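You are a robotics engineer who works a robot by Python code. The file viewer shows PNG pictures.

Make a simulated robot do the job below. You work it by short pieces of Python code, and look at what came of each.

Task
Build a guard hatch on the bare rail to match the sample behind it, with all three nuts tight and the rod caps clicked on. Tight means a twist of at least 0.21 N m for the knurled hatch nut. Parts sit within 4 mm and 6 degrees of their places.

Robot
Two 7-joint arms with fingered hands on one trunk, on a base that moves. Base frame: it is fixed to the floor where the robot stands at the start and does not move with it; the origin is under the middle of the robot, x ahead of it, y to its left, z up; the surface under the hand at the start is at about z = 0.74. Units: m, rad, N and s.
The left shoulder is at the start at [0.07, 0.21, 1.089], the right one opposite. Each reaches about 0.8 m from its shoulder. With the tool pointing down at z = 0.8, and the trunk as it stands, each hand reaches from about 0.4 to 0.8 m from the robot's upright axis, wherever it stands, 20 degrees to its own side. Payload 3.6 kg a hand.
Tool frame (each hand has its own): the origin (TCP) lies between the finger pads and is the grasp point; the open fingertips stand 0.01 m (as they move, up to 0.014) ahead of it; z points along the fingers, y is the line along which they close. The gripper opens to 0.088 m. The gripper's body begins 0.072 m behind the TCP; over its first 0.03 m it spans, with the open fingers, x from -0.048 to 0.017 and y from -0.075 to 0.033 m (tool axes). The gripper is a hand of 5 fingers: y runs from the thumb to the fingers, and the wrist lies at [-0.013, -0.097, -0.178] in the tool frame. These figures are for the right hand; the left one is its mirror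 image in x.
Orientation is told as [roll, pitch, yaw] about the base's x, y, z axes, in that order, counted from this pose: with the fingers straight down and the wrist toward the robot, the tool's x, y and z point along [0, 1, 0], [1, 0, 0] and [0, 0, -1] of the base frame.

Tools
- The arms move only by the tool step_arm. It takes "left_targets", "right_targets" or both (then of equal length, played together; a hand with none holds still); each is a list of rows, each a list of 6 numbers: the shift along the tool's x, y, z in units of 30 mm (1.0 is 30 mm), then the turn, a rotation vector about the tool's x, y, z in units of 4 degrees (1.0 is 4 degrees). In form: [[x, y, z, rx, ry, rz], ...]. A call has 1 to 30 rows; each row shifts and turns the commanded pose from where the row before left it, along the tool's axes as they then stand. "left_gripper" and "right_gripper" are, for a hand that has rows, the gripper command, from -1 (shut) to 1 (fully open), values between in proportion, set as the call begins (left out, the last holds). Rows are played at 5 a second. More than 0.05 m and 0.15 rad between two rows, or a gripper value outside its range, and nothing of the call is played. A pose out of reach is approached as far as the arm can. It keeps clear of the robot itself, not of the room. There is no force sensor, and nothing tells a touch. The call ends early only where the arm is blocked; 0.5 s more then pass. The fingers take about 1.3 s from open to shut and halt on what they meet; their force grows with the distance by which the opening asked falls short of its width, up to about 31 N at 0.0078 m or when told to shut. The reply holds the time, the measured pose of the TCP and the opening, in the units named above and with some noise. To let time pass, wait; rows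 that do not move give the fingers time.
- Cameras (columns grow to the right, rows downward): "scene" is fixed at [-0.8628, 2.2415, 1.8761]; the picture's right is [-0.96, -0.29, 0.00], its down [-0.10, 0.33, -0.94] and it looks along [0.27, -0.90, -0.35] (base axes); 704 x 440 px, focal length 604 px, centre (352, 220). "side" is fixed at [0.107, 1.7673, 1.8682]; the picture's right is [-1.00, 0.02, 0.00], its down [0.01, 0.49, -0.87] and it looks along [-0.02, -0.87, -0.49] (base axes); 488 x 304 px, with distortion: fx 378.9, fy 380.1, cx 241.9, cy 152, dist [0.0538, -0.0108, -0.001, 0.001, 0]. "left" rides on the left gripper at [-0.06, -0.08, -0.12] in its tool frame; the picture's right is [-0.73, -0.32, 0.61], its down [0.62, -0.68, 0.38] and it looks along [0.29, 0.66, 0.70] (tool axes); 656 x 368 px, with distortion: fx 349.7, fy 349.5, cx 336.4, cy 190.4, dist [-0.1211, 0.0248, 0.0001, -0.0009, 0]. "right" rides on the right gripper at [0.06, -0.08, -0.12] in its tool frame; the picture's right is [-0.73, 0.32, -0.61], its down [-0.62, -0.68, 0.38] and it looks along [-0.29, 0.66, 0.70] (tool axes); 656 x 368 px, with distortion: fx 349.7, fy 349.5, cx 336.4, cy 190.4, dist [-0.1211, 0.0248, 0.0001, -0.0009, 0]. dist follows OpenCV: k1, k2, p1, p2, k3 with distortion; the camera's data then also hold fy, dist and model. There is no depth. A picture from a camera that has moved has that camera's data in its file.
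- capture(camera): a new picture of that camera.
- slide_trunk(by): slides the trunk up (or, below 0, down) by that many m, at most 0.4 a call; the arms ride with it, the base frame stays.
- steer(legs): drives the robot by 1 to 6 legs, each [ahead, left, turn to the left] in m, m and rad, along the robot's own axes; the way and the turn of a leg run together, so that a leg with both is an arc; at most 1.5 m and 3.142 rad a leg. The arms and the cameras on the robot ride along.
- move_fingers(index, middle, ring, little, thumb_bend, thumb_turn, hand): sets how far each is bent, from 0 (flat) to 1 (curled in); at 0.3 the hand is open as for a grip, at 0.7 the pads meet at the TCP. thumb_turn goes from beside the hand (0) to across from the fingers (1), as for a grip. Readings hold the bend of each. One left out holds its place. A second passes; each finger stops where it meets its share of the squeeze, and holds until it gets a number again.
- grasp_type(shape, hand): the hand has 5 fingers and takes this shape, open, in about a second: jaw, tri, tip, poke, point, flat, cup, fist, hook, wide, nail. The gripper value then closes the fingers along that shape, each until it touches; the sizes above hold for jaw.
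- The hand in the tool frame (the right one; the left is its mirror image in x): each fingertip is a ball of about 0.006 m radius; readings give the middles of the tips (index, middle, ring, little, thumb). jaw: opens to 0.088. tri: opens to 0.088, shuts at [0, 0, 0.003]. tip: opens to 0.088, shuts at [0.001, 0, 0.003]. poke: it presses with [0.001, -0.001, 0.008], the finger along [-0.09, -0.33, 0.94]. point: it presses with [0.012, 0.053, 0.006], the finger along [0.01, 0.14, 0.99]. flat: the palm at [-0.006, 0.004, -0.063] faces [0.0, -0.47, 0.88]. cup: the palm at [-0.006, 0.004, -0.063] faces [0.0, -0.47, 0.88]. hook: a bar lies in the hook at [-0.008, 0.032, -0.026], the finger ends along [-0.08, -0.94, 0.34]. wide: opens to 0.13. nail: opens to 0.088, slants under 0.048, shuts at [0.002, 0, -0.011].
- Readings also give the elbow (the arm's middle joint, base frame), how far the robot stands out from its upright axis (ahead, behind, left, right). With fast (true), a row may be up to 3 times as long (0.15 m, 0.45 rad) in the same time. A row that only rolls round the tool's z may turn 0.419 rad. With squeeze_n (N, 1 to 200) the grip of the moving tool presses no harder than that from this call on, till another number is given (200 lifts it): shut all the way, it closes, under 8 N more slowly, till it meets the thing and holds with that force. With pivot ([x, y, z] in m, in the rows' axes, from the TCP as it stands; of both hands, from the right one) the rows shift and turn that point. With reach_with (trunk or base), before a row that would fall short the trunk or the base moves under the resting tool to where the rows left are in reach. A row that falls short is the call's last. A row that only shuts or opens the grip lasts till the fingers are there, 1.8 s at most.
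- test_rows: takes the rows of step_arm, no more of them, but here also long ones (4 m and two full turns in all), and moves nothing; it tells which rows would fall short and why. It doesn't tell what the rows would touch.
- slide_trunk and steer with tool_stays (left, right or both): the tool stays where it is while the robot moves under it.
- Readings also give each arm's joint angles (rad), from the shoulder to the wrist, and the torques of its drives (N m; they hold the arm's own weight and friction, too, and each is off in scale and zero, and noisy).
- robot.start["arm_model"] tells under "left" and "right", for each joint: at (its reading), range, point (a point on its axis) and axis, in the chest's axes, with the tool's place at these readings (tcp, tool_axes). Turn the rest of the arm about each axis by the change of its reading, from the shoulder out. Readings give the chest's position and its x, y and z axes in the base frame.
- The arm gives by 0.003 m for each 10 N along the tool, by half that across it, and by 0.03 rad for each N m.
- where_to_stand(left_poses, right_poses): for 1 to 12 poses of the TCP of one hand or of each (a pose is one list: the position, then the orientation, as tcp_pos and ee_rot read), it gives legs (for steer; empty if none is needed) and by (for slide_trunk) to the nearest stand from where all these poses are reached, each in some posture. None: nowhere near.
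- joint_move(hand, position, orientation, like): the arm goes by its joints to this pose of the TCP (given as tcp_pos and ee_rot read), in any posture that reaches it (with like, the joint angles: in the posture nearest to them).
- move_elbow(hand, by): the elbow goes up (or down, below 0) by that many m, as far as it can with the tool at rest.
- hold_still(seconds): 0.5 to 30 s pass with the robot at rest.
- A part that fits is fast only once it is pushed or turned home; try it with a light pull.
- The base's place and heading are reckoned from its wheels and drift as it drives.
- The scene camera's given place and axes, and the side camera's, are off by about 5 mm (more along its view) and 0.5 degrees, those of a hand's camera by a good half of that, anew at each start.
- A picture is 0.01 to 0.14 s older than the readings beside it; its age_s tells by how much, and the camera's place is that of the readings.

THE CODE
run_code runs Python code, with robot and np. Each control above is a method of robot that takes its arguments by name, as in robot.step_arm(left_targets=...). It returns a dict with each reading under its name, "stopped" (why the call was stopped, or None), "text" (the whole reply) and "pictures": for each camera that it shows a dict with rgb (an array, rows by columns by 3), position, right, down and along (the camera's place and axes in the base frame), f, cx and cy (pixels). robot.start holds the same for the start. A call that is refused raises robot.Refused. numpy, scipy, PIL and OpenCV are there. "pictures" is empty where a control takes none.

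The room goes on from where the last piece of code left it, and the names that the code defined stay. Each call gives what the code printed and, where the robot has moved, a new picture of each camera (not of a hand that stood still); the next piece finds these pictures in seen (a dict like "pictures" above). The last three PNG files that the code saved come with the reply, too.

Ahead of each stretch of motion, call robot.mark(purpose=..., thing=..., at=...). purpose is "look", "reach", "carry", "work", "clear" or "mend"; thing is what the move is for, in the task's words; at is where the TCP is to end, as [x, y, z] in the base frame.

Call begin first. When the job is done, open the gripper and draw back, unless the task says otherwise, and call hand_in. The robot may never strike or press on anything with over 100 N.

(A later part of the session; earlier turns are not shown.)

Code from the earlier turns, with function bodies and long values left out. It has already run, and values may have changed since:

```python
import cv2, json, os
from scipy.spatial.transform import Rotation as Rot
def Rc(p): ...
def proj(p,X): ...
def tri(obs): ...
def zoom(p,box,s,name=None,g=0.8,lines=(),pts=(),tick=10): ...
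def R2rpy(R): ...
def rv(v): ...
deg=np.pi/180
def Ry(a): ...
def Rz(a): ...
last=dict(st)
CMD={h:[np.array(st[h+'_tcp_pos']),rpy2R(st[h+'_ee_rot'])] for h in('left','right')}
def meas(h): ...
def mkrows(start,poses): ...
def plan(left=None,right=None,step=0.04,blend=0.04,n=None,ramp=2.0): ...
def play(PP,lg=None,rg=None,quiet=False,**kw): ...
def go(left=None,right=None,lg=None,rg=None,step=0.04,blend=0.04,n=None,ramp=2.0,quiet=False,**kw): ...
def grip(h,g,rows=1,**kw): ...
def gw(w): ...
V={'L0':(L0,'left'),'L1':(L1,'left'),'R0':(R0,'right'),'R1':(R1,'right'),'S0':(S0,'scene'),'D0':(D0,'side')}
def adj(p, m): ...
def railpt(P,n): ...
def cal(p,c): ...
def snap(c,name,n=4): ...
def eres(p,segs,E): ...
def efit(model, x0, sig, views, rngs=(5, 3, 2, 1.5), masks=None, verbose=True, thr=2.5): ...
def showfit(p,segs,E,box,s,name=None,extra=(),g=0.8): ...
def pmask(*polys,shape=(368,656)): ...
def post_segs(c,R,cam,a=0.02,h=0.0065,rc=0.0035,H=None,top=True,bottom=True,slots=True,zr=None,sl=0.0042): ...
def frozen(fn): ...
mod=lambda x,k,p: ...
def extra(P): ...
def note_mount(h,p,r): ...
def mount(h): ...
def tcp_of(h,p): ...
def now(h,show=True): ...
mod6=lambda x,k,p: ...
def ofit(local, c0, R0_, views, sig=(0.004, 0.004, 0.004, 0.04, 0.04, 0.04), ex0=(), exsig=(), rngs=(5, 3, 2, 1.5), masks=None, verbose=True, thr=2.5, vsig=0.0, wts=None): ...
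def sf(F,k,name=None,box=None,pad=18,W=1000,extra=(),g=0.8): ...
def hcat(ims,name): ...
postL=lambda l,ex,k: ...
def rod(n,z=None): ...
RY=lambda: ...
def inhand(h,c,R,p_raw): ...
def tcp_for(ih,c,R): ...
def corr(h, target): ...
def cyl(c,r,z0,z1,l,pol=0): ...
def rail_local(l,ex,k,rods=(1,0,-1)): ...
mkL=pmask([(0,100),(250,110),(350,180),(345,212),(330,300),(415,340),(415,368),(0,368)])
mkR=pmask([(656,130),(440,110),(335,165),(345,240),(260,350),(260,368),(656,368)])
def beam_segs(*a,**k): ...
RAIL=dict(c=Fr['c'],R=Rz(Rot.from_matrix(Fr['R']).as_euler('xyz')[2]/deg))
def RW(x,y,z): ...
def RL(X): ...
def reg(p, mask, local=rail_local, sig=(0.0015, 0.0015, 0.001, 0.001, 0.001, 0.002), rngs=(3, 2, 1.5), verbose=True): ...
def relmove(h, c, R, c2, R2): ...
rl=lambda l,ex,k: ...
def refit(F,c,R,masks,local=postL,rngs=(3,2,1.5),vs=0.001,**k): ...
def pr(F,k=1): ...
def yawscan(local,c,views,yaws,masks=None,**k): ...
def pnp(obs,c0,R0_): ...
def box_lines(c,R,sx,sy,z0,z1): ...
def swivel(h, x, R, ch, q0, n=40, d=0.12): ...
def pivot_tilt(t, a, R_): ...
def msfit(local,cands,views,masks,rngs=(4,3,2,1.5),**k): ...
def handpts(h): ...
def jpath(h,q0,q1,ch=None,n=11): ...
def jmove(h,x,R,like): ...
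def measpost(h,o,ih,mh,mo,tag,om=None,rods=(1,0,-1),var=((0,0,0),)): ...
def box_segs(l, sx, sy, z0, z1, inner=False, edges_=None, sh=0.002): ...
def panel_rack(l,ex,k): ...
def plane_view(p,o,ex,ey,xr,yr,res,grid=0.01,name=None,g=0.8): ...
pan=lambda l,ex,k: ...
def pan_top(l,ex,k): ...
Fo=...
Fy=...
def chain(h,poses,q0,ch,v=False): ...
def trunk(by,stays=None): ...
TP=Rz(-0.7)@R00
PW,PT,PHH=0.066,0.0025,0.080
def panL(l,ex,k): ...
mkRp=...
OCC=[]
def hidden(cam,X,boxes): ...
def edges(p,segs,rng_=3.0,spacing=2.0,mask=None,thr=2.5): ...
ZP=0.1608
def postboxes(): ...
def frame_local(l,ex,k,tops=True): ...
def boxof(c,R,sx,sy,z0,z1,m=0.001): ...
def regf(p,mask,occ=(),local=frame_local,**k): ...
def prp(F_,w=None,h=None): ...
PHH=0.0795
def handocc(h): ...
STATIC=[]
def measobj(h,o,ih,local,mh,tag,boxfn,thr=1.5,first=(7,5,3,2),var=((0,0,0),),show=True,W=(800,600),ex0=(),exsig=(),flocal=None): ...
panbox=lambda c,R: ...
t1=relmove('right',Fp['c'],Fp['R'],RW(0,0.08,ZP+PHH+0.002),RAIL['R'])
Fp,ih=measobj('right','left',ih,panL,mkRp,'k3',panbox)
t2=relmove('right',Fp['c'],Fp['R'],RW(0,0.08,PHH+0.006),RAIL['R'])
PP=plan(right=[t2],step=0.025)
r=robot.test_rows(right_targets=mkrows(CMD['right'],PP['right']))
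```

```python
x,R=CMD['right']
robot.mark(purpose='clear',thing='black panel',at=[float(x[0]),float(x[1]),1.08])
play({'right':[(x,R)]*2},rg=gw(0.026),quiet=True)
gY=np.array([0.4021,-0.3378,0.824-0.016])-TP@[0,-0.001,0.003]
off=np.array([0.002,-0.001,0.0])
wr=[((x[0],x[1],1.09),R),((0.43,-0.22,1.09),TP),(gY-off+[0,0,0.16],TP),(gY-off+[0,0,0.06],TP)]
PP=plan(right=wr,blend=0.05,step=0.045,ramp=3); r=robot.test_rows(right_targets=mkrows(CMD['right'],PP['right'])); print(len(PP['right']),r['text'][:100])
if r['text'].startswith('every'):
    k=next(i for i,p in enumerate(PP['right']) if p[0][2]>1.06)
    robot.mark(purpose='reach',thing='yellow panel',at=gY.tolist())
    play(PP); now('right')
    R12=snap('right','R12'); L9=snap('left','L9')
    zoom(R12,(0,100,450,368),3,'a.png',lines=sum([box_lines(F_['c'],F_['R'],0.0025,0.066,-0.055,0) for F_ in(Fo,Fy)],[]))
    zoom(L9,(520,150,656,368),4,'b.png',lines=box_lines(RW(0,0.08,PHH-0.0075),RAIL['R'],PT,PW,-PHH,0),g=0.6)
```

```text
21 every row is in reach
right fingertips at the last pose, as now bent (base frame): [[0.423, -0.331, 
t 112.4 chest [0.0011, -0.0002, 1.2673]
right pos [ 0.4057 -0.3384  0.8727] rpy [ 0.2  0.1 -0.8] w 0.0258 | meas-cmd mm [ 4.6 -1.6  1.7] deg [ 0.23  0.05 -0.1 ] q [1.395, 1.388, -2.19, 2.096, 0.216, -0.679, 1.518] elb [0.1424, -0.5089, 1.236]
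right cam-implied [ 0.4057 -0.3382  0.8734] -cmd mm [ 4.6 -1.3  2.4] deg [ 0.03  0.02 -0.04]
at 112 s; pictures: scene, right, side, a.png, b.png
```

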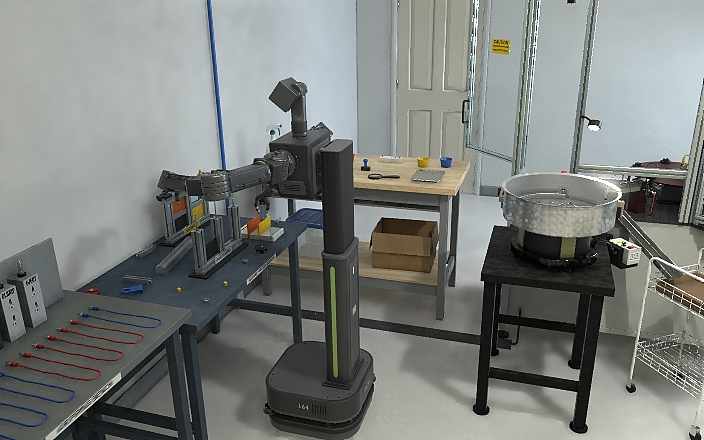

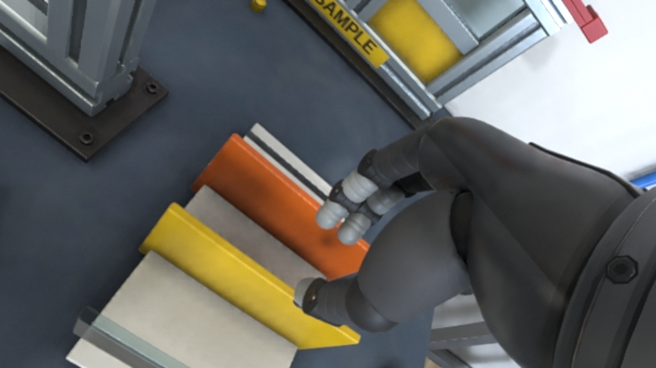

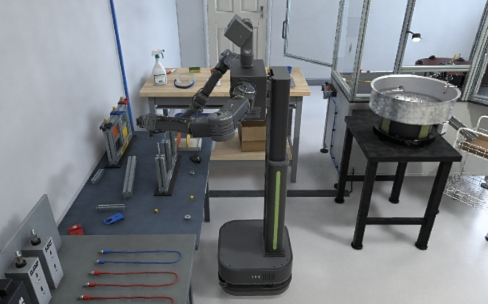

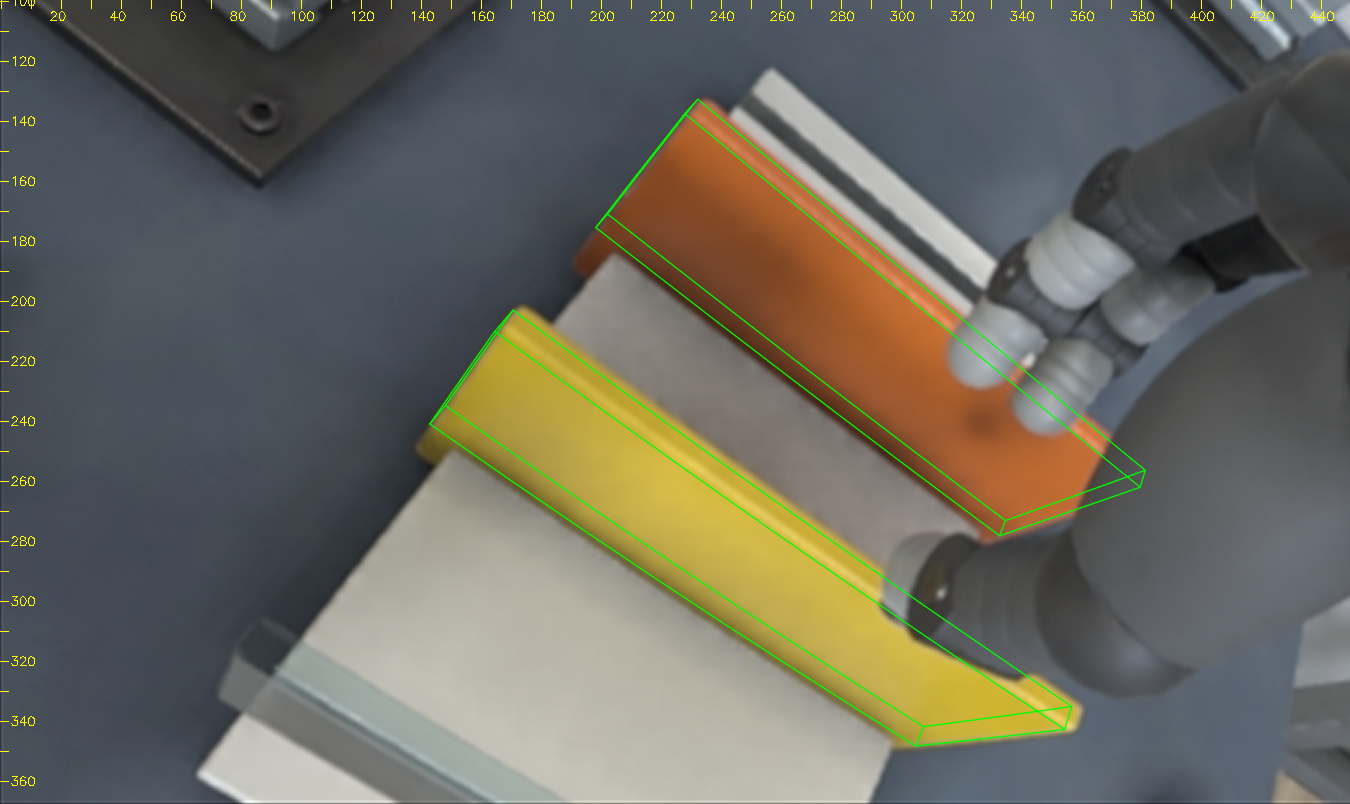

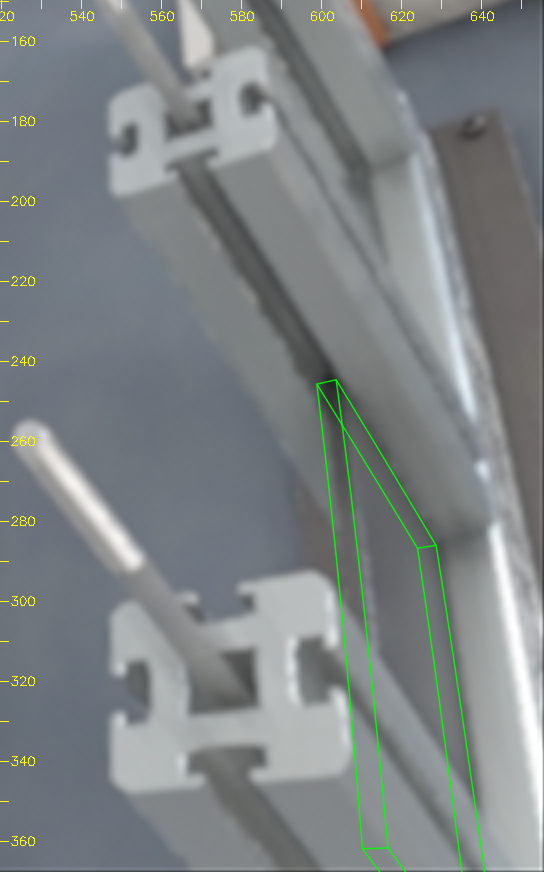

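```python
rackL=lambda l,ex,k:pan_top(l,(PT,PW),k)
def pickpanel(Fq,pic,name,mask=mkRp,thr=2.0,local=rackL):
    Fq=ofit(local,Fq['c'],Fq['R'],[pic],masks=[mask],sig=(.003,.003,.0005,.003,.01,.02),thr=thr)
    g=Fq['c']+[0,0,-0.016]-TP@[0,-0.001,0.003]
    robot.mark(purpose='reach',thing=name,at=g.tolist())
    go(right=[corr('right',(g,TP))],step=0.03,rg=gw(0.022),quiet=True); now('right')
    grip('right',-1,squeeze_n=15); print(last['right_fingertips'])
    tag='R'+name[:3]; p=snap('right',tag)
    F2=ofit(local,Fq['c'],Fq['R'],[p],masks=[mkRp],sig=(.003,.003,.001,.005,.02,.02),thr=thr); sf(F2,0,'b.png',W=700)
    return inhand('right',F2['c'],F2['R'],V[tag][0])
def carrypanel(ih,yb,name,zend,bias=(0,0,0),rb=np.eye(3)):
    tg=corr('right',tcp_for(ih,RW(0,yb,ZP+PHH+0.009)+bias,RAIL['R']@rb)); print(tg[0],R2rpy(tg[1])/deg)
    x0,R0_=CMD['right']
    wr=[(x0+[0,0,0.12],R0_),((0.5*(x0[0]+tg[0][0]),-0.27,1.125),R0_),((tg[0][0],tg[0][1],1.125),tg[1]),tg]
    PP=plan(right=wr,step=0.04,blend=0.05,ramp=3); r=robot.test_rows(right_targets=mkrows(CMD['right'],PP['right'])); print(len(PP['right']),r['text'][:100])
    assert r['text'].startswith('every')
    robot.mark(purpose='carry',thing=name,at=RW(0,yb,zend).tolist())
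    play(PP)
STATIC[:]=[boxof(RW(0,0.08,0.072),RAIL['R'],PT,PW,-PHH,0,0)]
ih=pickpanel(Fy,R12,'yellow panel',mask=mkRp|pmask([(285,270),(360,260),(400,335),(340,330),(290,312)])); print(ih[0])
if last['right_width']<0.008 and abs(ih[0][0])<0.008:
    carrypanel(ih,-0.08,'yellow panel',0.06,rb=Ry(-1.5))
    Fp,ih=measobj('right','left',ih,panL,mkRp,'y1',panbox); prp(Fp)
```

```text
c [ 0.4029 -0.3374  0.8241] rot deg [-0.06  0.26 -1.5 ] ex [] | sd mm [0.22 0.19 0.48] deg [0.17 0.48 0.23] [] [(71, 0.2)] 
right cam-implied [ 0.402  -0.3372  0.8113] -cmd mm [ 2.7 -1.1  2.6] deg [ 0.07  0.06 -0.19]
t 115.6 chest [0.0014, -0.0003, 1.2673]
right pos [ 0.4018 -0.3374  0.8093] rpy [ 0.  -0.1 -0.7] w 0.0025 | meas-cmd mm [ 2.5 -1.3  0.6] deg [ 0.03 -0.09 -0.03] q [1.18, 1.255, -2.143, 1.929, -0.028, -0.637, 1.773] elb [0.1722, -0.4932, 1.2047]
[[0.007, 0.0043, 0.0024], [-0.0048, 0.0039, 0.0034], [-0.0206, -0.0065, -0.0505], [-0.0302, -0.0068, -0.0562], [0.001, -0.0094, 0.0018]]
c [ 0.3999 -0.3367  0.8245] rot deg [-0.02 -0.89 -0.98] ex [] | sd mm [0.49 0.15 0.69] deg [0.23 0.83 0.29] [] [(89, 0.19)] 
[ 0.0005 -0.0028 -0.0139]
[ 0.4749 -0.0873  1.022 ] [-0.0132 -0.6308 -0.3735]
19 every row is in reach
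right fingertips at the last pose, as now bent (base frame): [[0.481, -0.082, 
t 120.0 chest [0.0022, 0.0015, 1.2701]
right pos [ 0.4771 -0.0853  1.0215] rpy [-0.1 -0.7 -0.3] w 0.002 | meas-cmd mm [ 2.2  2.  -0.5] deg [-0.04 -0.06  0.03] q [1.854, 0.581, -2.129, 2.162, 0.831, -1.187, 1.834] elb [0.3349, -0.358, 1.3292]
right cam-implied [ 0.4783 -0.0873  1.0236] -cmd mm [3.4 0.  1.6] deg [-0.1   0.08 -0.15]
scores [142]
c [ 0.4757 -0.0091  0.7927] rot deg [ 0.02  0.02 -0.75] ex [] | sd mm [0.17 0.15 0.53] deg [0.05 0.04 0.07] [] [(520, 0.39)] 
c [ 0.475  -0.0088  0.7891] rot deg [-0.01  0.06 -0.66] ex [] | sd mm [0.18 0.55 0.64] deg [0.05 0.05 0.04] [] [(631, 0.37)] 
c [ 0.4727 -0.086   1.0352] rot deg [-0.81  0.45 -8.  ] ex [] | sd mm [0.49 0.5  0.58] deg [0.2  0.19 0.15] [] [(172, 0.14), (64, 0.43)] ('voff', array([-0.1,  0.3, -0.4,  0. , -0.3,  0.4]))
in hand change [-0.  -3.2 -1.6] [ 1.9 -0.5  7.3]
corners mm: BL [  5.  -13.6 166.3] BR [ -11.8 -144.5  168.2] top [ -2.6 -78.  246.7] rot [-0.81  0.45 -7.3 ]
at 120 s; pictures: scene, right, side, b.png, a.png
```

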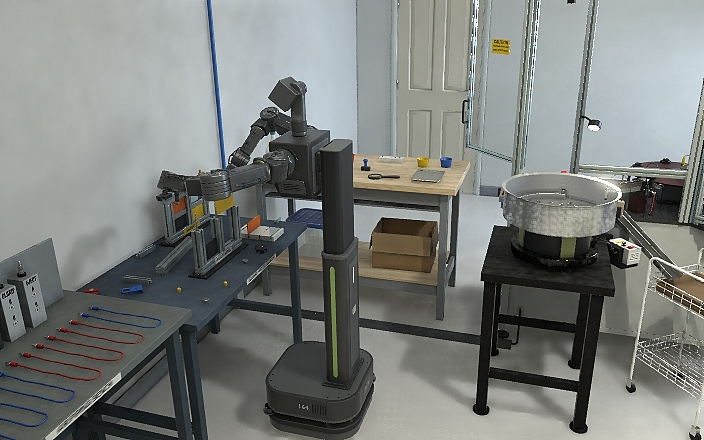

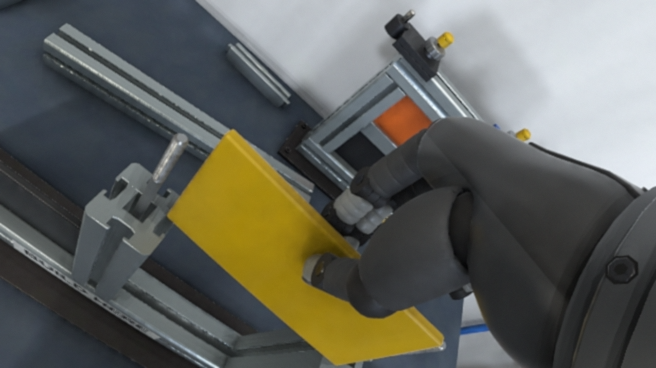

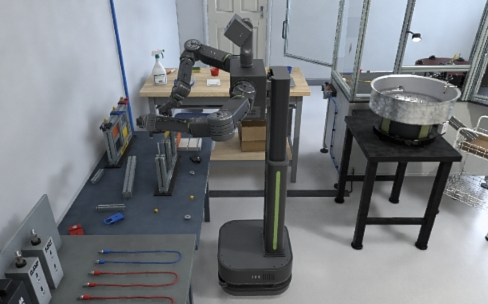

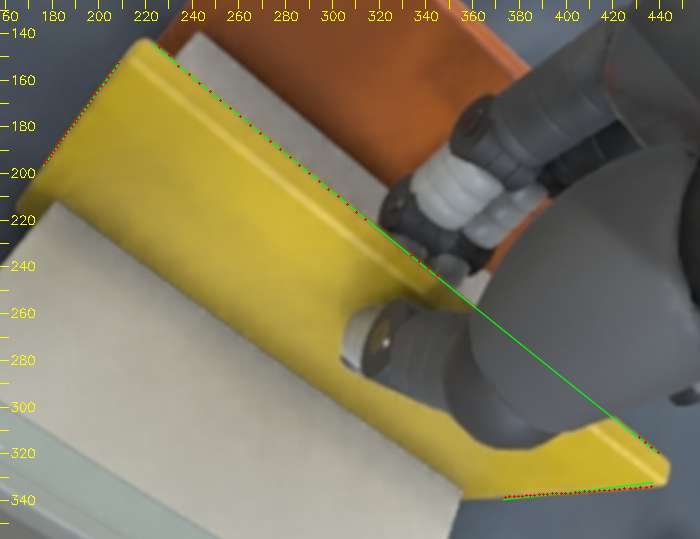

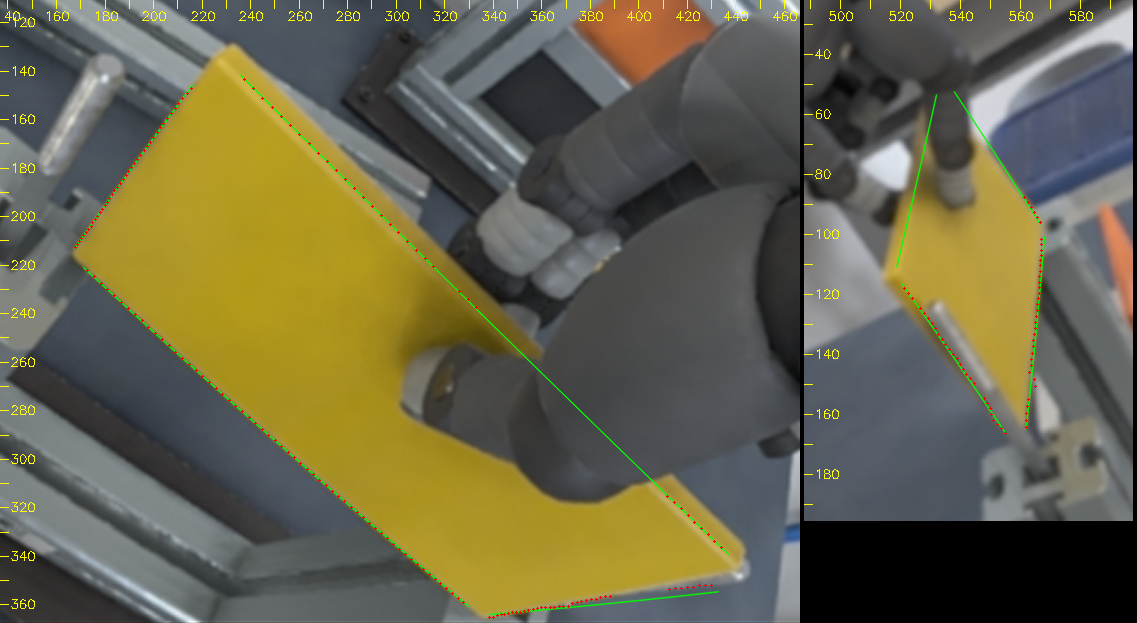

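```python
def chroma(p,kind):
    im=p['rgb'].astype(np.float32); s=im.sum(2)/3+40
    f={'yellow':(im[...,0]+im[...,1])/2-im[...,2],'orange':im[...,0]-im[...,2],'red':im[...,0]-(im[...,1]+im[...,2])/2,'blue':im[...,2]-im[...,0]}[kind]
    q=dict(p); q['rgb']=np.repeat(np.clip(60+f*1.2,0,255)[...,None],3,2).astype(np.uint8); q['orig']=p['rgb']; return q
def measobj(h,o,ih,local,mh,tag,boxfn,thr=1.5,first=(7,5,3,2),var=((0,0,0),),show=True,W=(800,600),ex0=(),exsig=(),flocal=None,col=None,fresh=True):
    if fresh:
        now(h); snap(h,tag+h[0])
        if o: snap(o,tag+o[0])
    x,R=tcp_of(h,V[tag+h[0]][0]); ps=[cal(*V[tag+h[0]])]; ms=[mh]; flocal=flocal or frame_local
    if o: ps.append(cal(*V[tag+o[0]])); ms.append(mkL if o=='left' else mkR)
    cf=(lambda p:chroma(p,col)) if col else (lambda p:p)
    pv=np.array([0,0,0.003]); cands=[]
    for v in var:
        Q=rv(np.array(v)*deg); cands.append((x+R@(pv+Q@(ih[0]-pv)),R@Q@ih[1]))
    OCC[:]=postboxes()+STATIC
    F0=msfit(local,cands,[cf(ps[0])],ms[:1],rngs=first,thr=thr); bx=boxfn(F0['c'],F0['R'])
    rs=[]; Fs=[]
    for k,p in enumerate(ps):
        q,F_=regf(p,ms[k],[bx]+STATIC+(handocc(h) if k else []),local=flocal); rs.append(q); Fs.append(F_)
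    dR=Rc(rs[0]).T@Rc(ps[0]); c0=rs[0]['position']+dR@(F0['c']-ps[0]['position'])
    OCC[:]=postboxes()+STATIC
    if o:
        m2=ms[1].copy()
        for c_,R_,hf in handocc(h):
            uv=proj(rs[1],[c_+R_@(np.array(hf)*[i,j,k]) for i in(1,-1) for j in(1,-1) for k in(1,-1)])
            if (uv>-5000).all(): cv2.fillConvexPoly(m2,cv2.convexHull(uv.astype(np.int32)),1)
        ms[1]=m2
    F=ofit(local,c0,dR@F0['R'],[cf(q) for q in rs],masks=ms,rngs=(4,3,2,1.5),vsig=0.0005,thr=thr,ex0=ex0,exsig=exsig); OCC[:]=[]
    F['views']=rs
    craw=ps[0]['position']+dR.T@(F['c']+F['voff'][0]-rs[0]['position'])
    ih2=inhand(h,craw,dR.T@F['R'],V[tag+h[0]][0]); print('in hand change',np.round((ih2[0]-ih[0])*1000,1),np.round(Rot.from_matrix(ih2[1]@ih[1].T).as_rotvec()/deg,1))
    F['reg']=Fs
    if show: hcat([sf(F,k,W=W[k],pad=30) for k in range(len(ps))],'a.png')
    return F,ih2
Fp,ih=measobj('right','left',ih,panL,mkRp,'y1',panbox,col='yellow',fresh=False); prp(Fp)
hcat([sf(Fp['reg'][0],0,W=900,box=(0,100,400,368)),sf(Fp['reg'][1],0,W=600)],'b.png')
```

```text
scores [180]
c [ 0.4758 -0.009   0.7924] rot deg [ 0.01  0.04 -0.74] ex [] | sd mm [0.17 0.15 0.51] deg [0.05 0.04 0.06] [] [(528, 0.42)] 
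c [ 0.475  -0.0088  0.7891] rot deg [-0.01  0.06 -0.66] ex [] | sd mm [0.18 0.55 0.62] deg [0.05 0.05 0.04] [] [(635, 0.37)] 
c [ 0.4769 -0.0857  1.0354] rot deg [-1.67  3.37 -8.56] ex [] | sd mm [0.41 0.48 0.48] deg [0.18 0.13 0.14] [] [(180, 0.08), (70, 0.28)] ('voff', array([-0.2,  0.2, -0.4,  0.2, -0.2,  0.4]))
in hand change [0.3 4.2 0.2] [ 3.  -0.5  0.5]
corners mm: BL [  5.5 -14.  165.7] BR [ -12.4 -144.7  169.5] top [  1.5 -77.7 246.9] rot [-1.67  3.37 -7.87]
at 120 s; pictures: a.png, b.png
```

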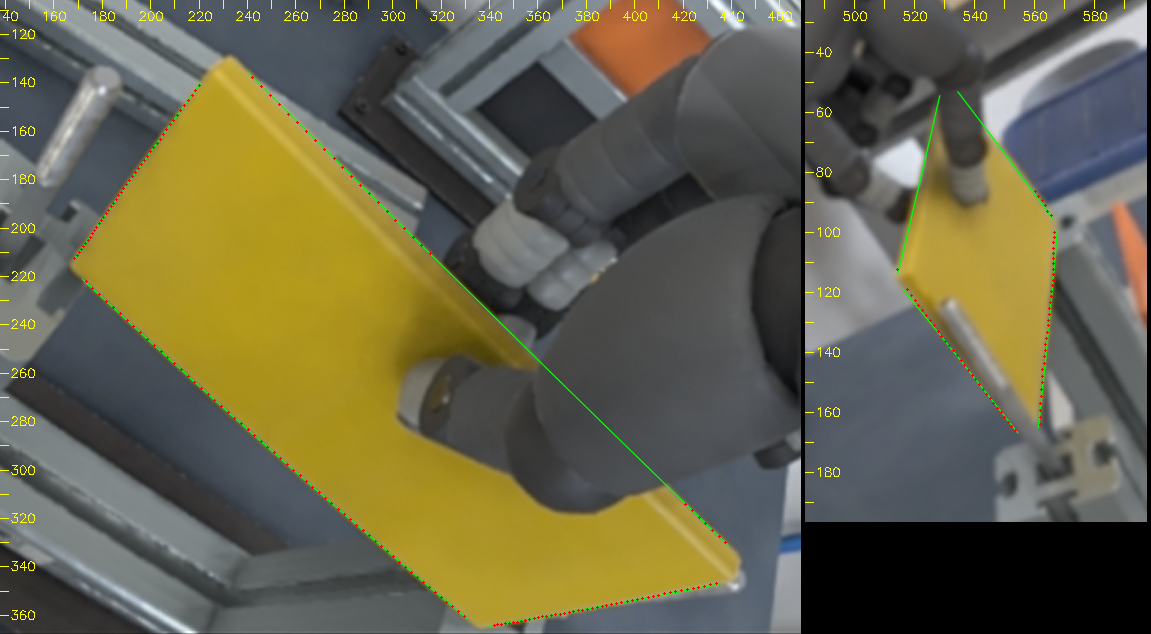

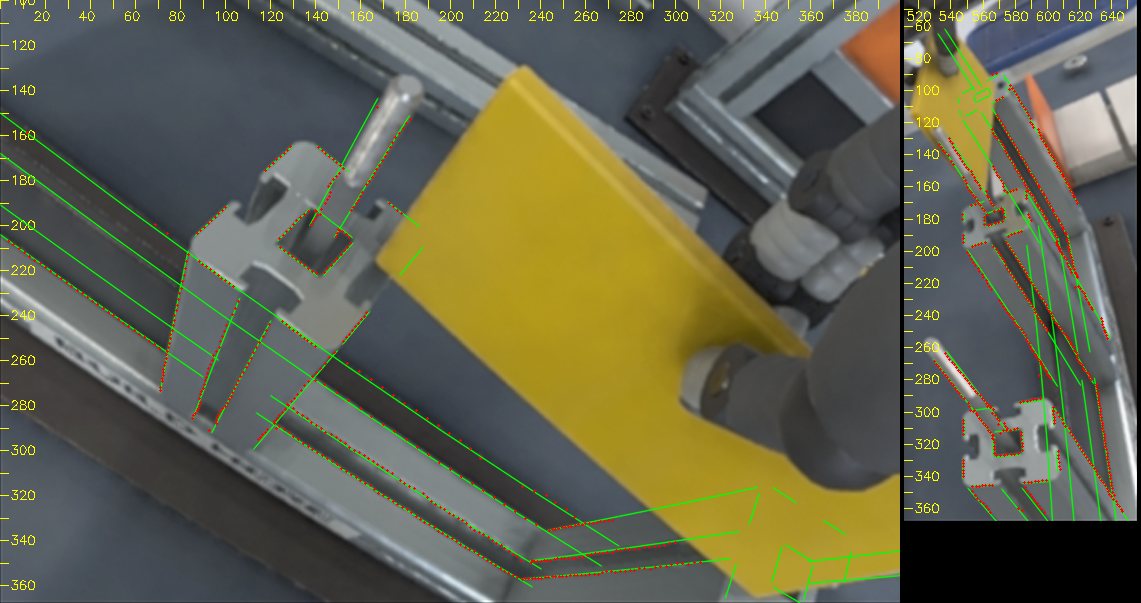

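```python
t1=relmove('right',Fp['c'],Fp['R'],RW(0,-0.08,ZP+PHH+0.005),RAIL['R'])
go(right=[t1],n=4)
Fp,ih=measobj('right','left',ih,panL,mkRp,'y2',panbox,col='yellow'); prp(Fp)
```

```text
t 121.2 chest [0.0021, 0.0012, 1.2701]
right pos [ 0.4771 -0.0888  1.0214] rpy [ 1.1 -4.1  7.3] w 0.0025 | meas-cmd mm [2.7 0.7 1.1] deg [-0.09  0.12 -0.12] q [1.841, 0.656, -2.157, 2.215, 0.682, -1.096, 1.775] elb [0.3198, -0.3795, 1.3228]
right cam-implied [ 0.4761 -0.0908  1.0211] -cmd mm [ 1.7 -1.2  0.8] deg [-0.11  0.12 -0.2 ]
scores [180]
c [ 0.4753 -0.0091  0.7914] rot deg [ 0.06  0.   -0.67] ex [] | sd mm [0.16 0.15 0.41] deg [0.05 0.04 0.06] [] [(560, 0.39)] 
c [ 0.4751 -0.0087  0.789 ] rot deg [-0.01  0.06 -0.67] ex [] | sd mm [0.18 0.54 0.59] deg [0.05 0.05 0.04] [] [(637, 0.36)] 
c [ 0.4738 -0.09    1.0338] rot deg [ 1.27 -0.09  1.09] ex [] | sd mm [0.39 0.49 0.49] deg [0.17 0.12 0.13] [] [(180, 0.07), (73, 0.22)] ('voff', array([ 0.1,  0.2, -0.2, -0.1, -0.2,  0.2]))
in hand change [-0.4 -0.1 -0.2] [-0.3  1.4 -1.8]
corners mm: BL [ -3.5 -14.3 167.3] BR [   0.7 -146.2  164.4] top [ -1.5 -82.  245.3] rot [ 1.27 -0.09  1.79]
at 121 s; pictures: scene, right, side, a.png
```

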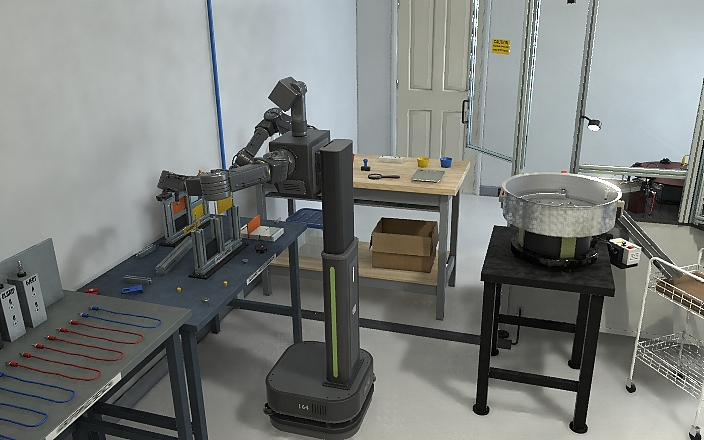

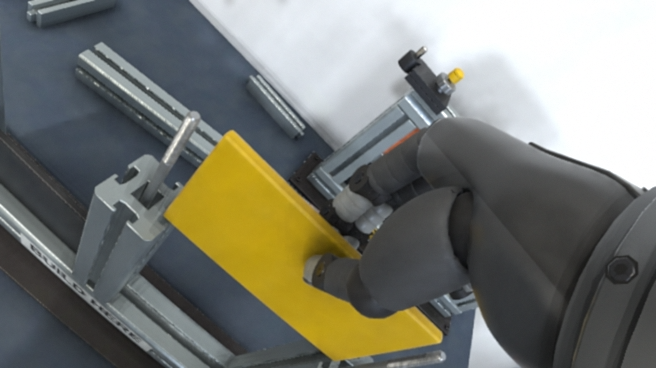

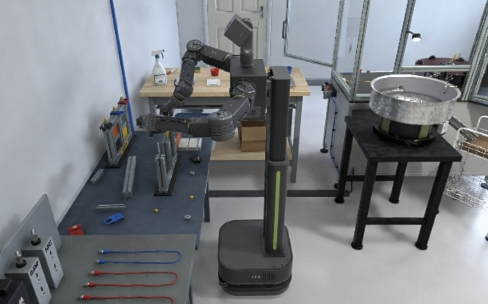

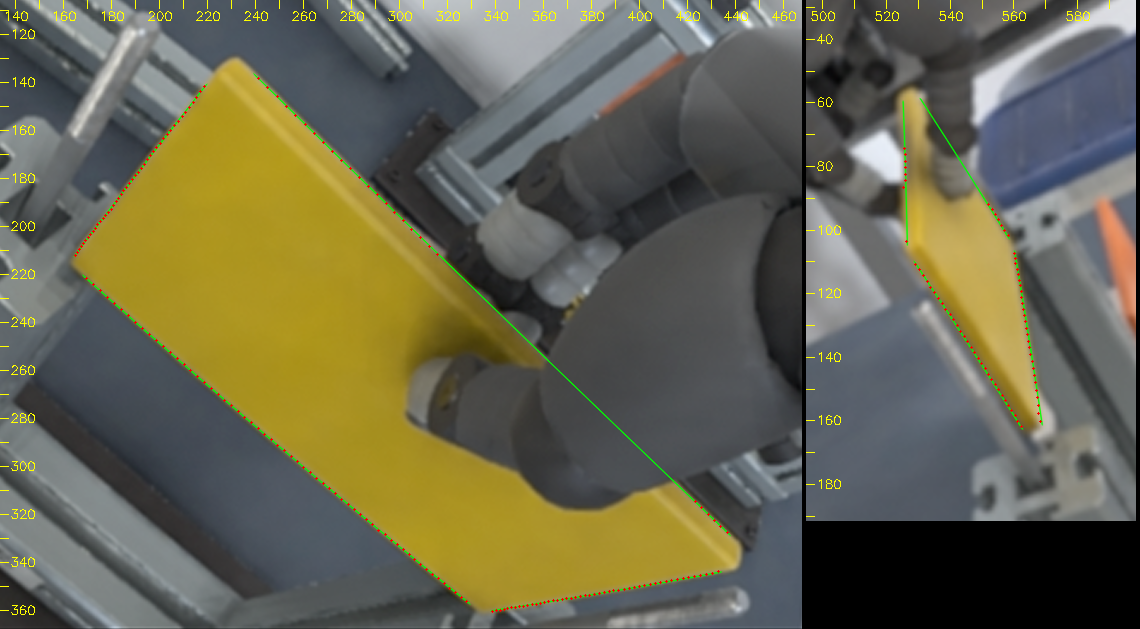

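```python
t1=relmove('right',Fp['c'],Fp['R'],RW(-0.0002,-0.0798,ZP+PHH+0.003),RAIL['R'])
play({'right':[t1,t1]+[(t1[0]+[0,0,-d],t1[1]) for d in(0.004,0.009,0.014)]})
Fp,ih=measobj('right','left',ih,panL,mkRp,'y3',panbox,col='yellow'); prp(Fp)
```

```text
t 123.1 chest [0.0021, 0.0014, 1.2701]
right pos [ 0.4787 -0.0892  1.0046] rpy [ 0.1 -4.3  5.8] w 0.0026 | meas-cmd mm [ 3.  -1.5  0.4] deg [ 0.18 -0.31  0.1 ] q [1.794, 0.625, -2.161, 2.187, 0.646, -1.133, 1.812] elb [0.3285, -0.3724, 1.3123]
right cam-implied [ 0.4781 -0.088   1.0048] -cmd mm [ 2.4 -0.4  0.5] deg [ 0.23 -0.2   0.14]
scores [175]
c [ 0.4753 -0.0076  0.7908] rot deg [ 0.07 -0.   -0.64] ex [] | sd mm [0.16 0.14 0.36] deg [0.05 0.04 0.06] [] [(554, 0.42)] 
c [ 0.4751 -0.0089  0.7889] rot deg [-0.01  0.06 -0.67] ex [] | sd mm [0.18 0.55 0.62] deg [0.05 0.05 0.04] [] [(618, 0.39)] 
c [ 0.4763 -0.0881  1.0176] rot deg [ 0.13 -0.13 -1.4 ] ex [] | sd mm [0.45 0.53 0.56] deg [0.2  0.13 0.18] [] [(177, 0.08), (39, 0.16)] ('voff', array([-0.1,  0. , -0.1,  0.1, -0. ,  0.1]))
in hand change [0.1 0.3 0.3] [ 0.2 -0.3  1. ]
corners mm: BL [  2.  -13.9 149.8] BR [   0.4 -145.9  149.5] top [  1.  -80.1 229.1] rot [ 0.13 -0.13 -0.71]
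at 123 s; pictures: scene, right, side, a.png
```

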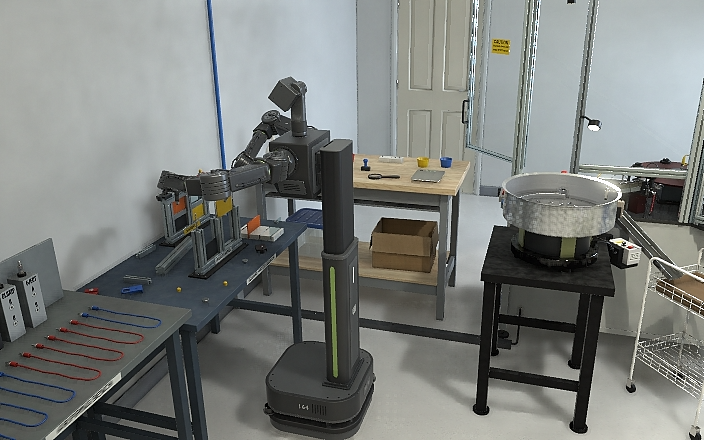

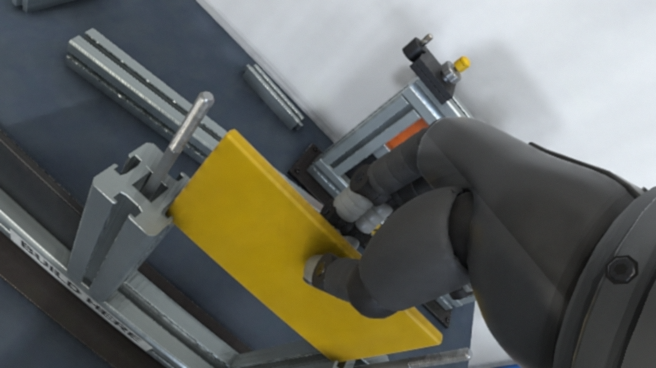

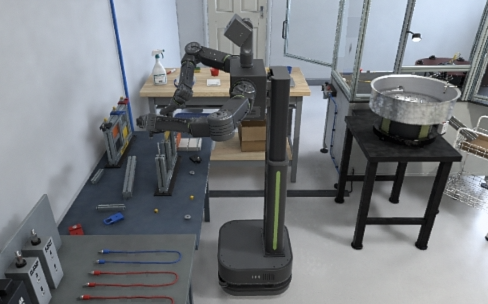

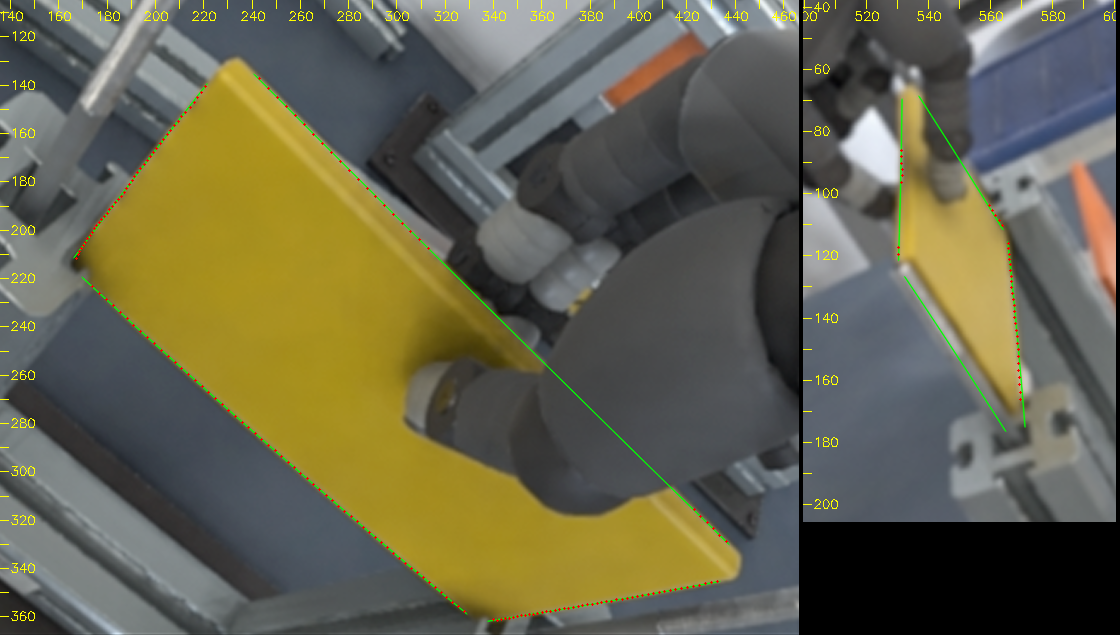

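```python
def slidedown(h,Fp,yb,ztop,x0=0.0,last_=(0.005,0.01,0.0145)):
    t2=relmove(h,Fp['c'],Fp['R'],RW(x0,yb,ztop+0.0135),RAIL['R'])
    PP=plan(**{h:[t2]},step=0.025); PP[h]+=[(t2[0]+[0,0,-d],t2[1]) for d in last_]
    r=robot.test_rows(**{h+'_targets':mkrows(CMD[h],PP[h])}); assert r['text'].startswith('every'),r['text']
    play(PP); print(last[h+'_joint torques'])
slidedown('right',Fp,-0.08,0.072)
x,R=now('right'); a=snap('right','y4r'); b=snap('left','y4l')
ar,Fa=regf(a,mkRp,[panbox(x+R@ih[0],R@ih[1])]+STATIC)
print(RL(x+R@ih[0]-(a['position']-ar['position'])))
zoom(ar,(0,0,520,368),2.4,'a.png',lines=box_lines(RW(0,-0.08,0.0725),RAIL['R'],PT,PW,-PHH,0),g=0.6)
```

```text
t 125.7 chest [0.0035, 0.0011, 1.2678]
right pos [ 0.4777 -0.0887  0.8469] rpy [ 0.  -4.   6.3] w 0.0026 | meas-cmd mm [ 3.  -1.1  0.8] deg [ 0.22 -0.1  -0.09] q [1.365, 0.534, -2.192, 1.878, 0.258, -1.045, 1.916] elb [0.3384, -0.3451, 1.1952]
[7.61, 0.79, 5.26, 0.64, -0.37, -0.05, 0.03]
right cam-implied [ 0.4766 -0.0901  0.8474] -cmd mm [ 1.9 -2.5  1.3] deg [ 0.17 -0.05 -0.12]
c [ 0.4748 -0.0096  0.7911] rot deg [ 0.01  0.01 -0.87] ex [] | sd mm [0.19 0.1  0.57] deg [0.05 0.06 0.09] [] [(235, 0.42)] 
[ 0.0001 -0.0806  0.0713]
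at 126 s; pictures: scene, right, side, a.png
```

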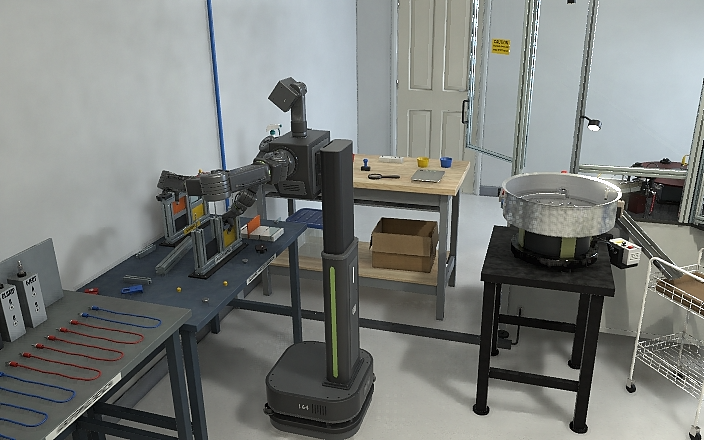

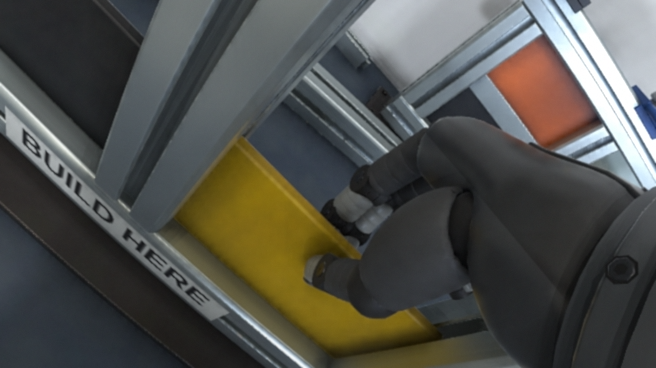

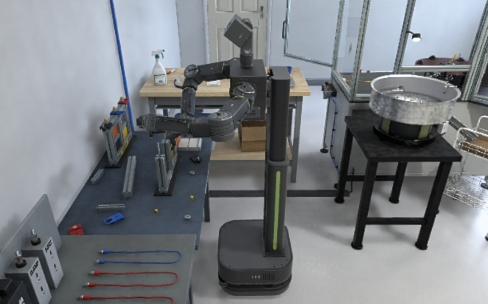

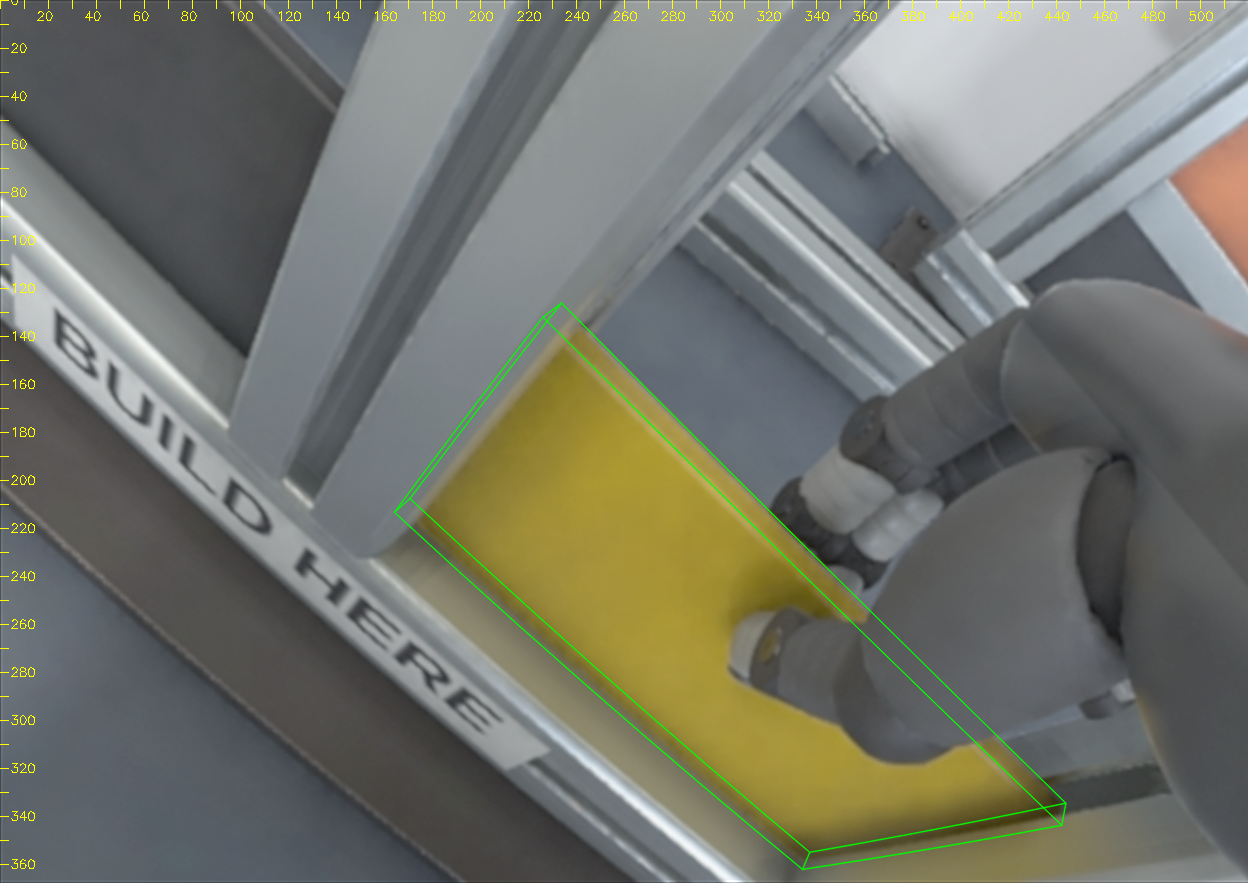

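```python
STATIC.append(boxof(RW(0,-0.08,0.072),RAIL['R'],PT,PW,-PHH,0,0))
ZT=0.7412
def bar_local(l,ex,k):
    w,L,H,g=ex if len(ex) else BAR
    sg=[s for s in box_segs(l,w,L,-H,0,edges_=(1,),inner=True) ]
    sg+=[([g,-L+.003,0],[g,L-.003,0],-1),([-g,-L+.003,0],[-g,L-.003,0],1)]
    for s in(1,-1):
        for t in(1,-1): sg.append(([t*(g+.001),s*L,0],[t*(w-.001),s*L,0],0))
    sg+=box_segs(l,w,L,-H,0,edges_=(2,),sh=0.003)
    return sg
vs1=[cal(*V[n]) for n in('L0','L2','L3','k1r','s3r')]; vs2=[cal(*V[n]) for n in('L0','R0','L3','p9l','q4r','k1r')]
print(tri([(vs1[0],(363,242)),(vs1[2],(358,83))]),tri([(vs1[0],(388,291)),(vs1[2],(400,131))]))
F1=ofit(bar_local,[0.70,0.304,0.765],Rz(-89),vs1,sig=(.004,.004,.002,.002,.002,.03),ex0=(0.01,0.0595,0.024,0.004),exsig=(.001,.001,.001,.001),vsig=0.001,rngs=(5,3,2,1.5))
F2=ofit(bar_local,[0.855,0.018,0.765],Rz(-5),vs2,sig=(.004,.004,.002,.002,.002,.03),ex0=(0.01,0.0595,0.024,0.004),exsig=(.001,.001,.001,.001),vsig=0.001,rngs=(5,3,2,1.5))
hcat([sf(F1,k,W=450,pad=8) for k in(1,2,3)],'a.png'); hcat([sf(F2,k,W=450,pad=8) for k in(3,4,5)],'b.png')
```

```text
(array([0.7636, 0.2982, 0.7606]), [array([0.3, 0.1]), array([-0.3, -0.3])]) (array([0.6448, 0.2933, 0.7629]), [array([1. , 0.5]), array([-1.3, -1.2])])
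c [0.7038 0.2995 0.7649] rot deg [ -0.02   0.02 -87.91] ex [0.0075 0.0596 0.0221 0.0004] | sd mm [1.07 0.52 0.79] deg [0.11 0.1  0.16] [0.11 0.65 0.6  0.19] [(111, 0.13), (126, 0.1), (130, 0.08), (155, 0.22), (113, 0.07)] ('voff', array([ 0.1,  0.2,  0.1, -0. , -0.3,  0.2, -0.4,  0.3, -0.7,  0.4, -0.6, -0. ,  0.2,  0.3,  0.4]))
c [0.8552 0.0179 0.7636] rot deg [-0.   -0.02 -4.54] ex [0.0116 0.0591 0.0212 0.0035] | sd mm [1.08 0.62 0.9 ] deg [0.11 0.11 0.25] [0.19 0.41 0.29 0.19] [(154, 0.18), (153, 0.11), (133, 0.27), (185, 0.12), (176, 0.1), (170, 0.13)] ('voff', array([-0.6, -0.1, -0.5,  0.2, -0. ,  0.1, -0.3,  0.2, -1. ,  0.2,  0.4,  0.2,  0.7,  0.1,  0.9, -0.2, -0.6, -0. ]))
at 126 s; pictures: a.png, b.png
```

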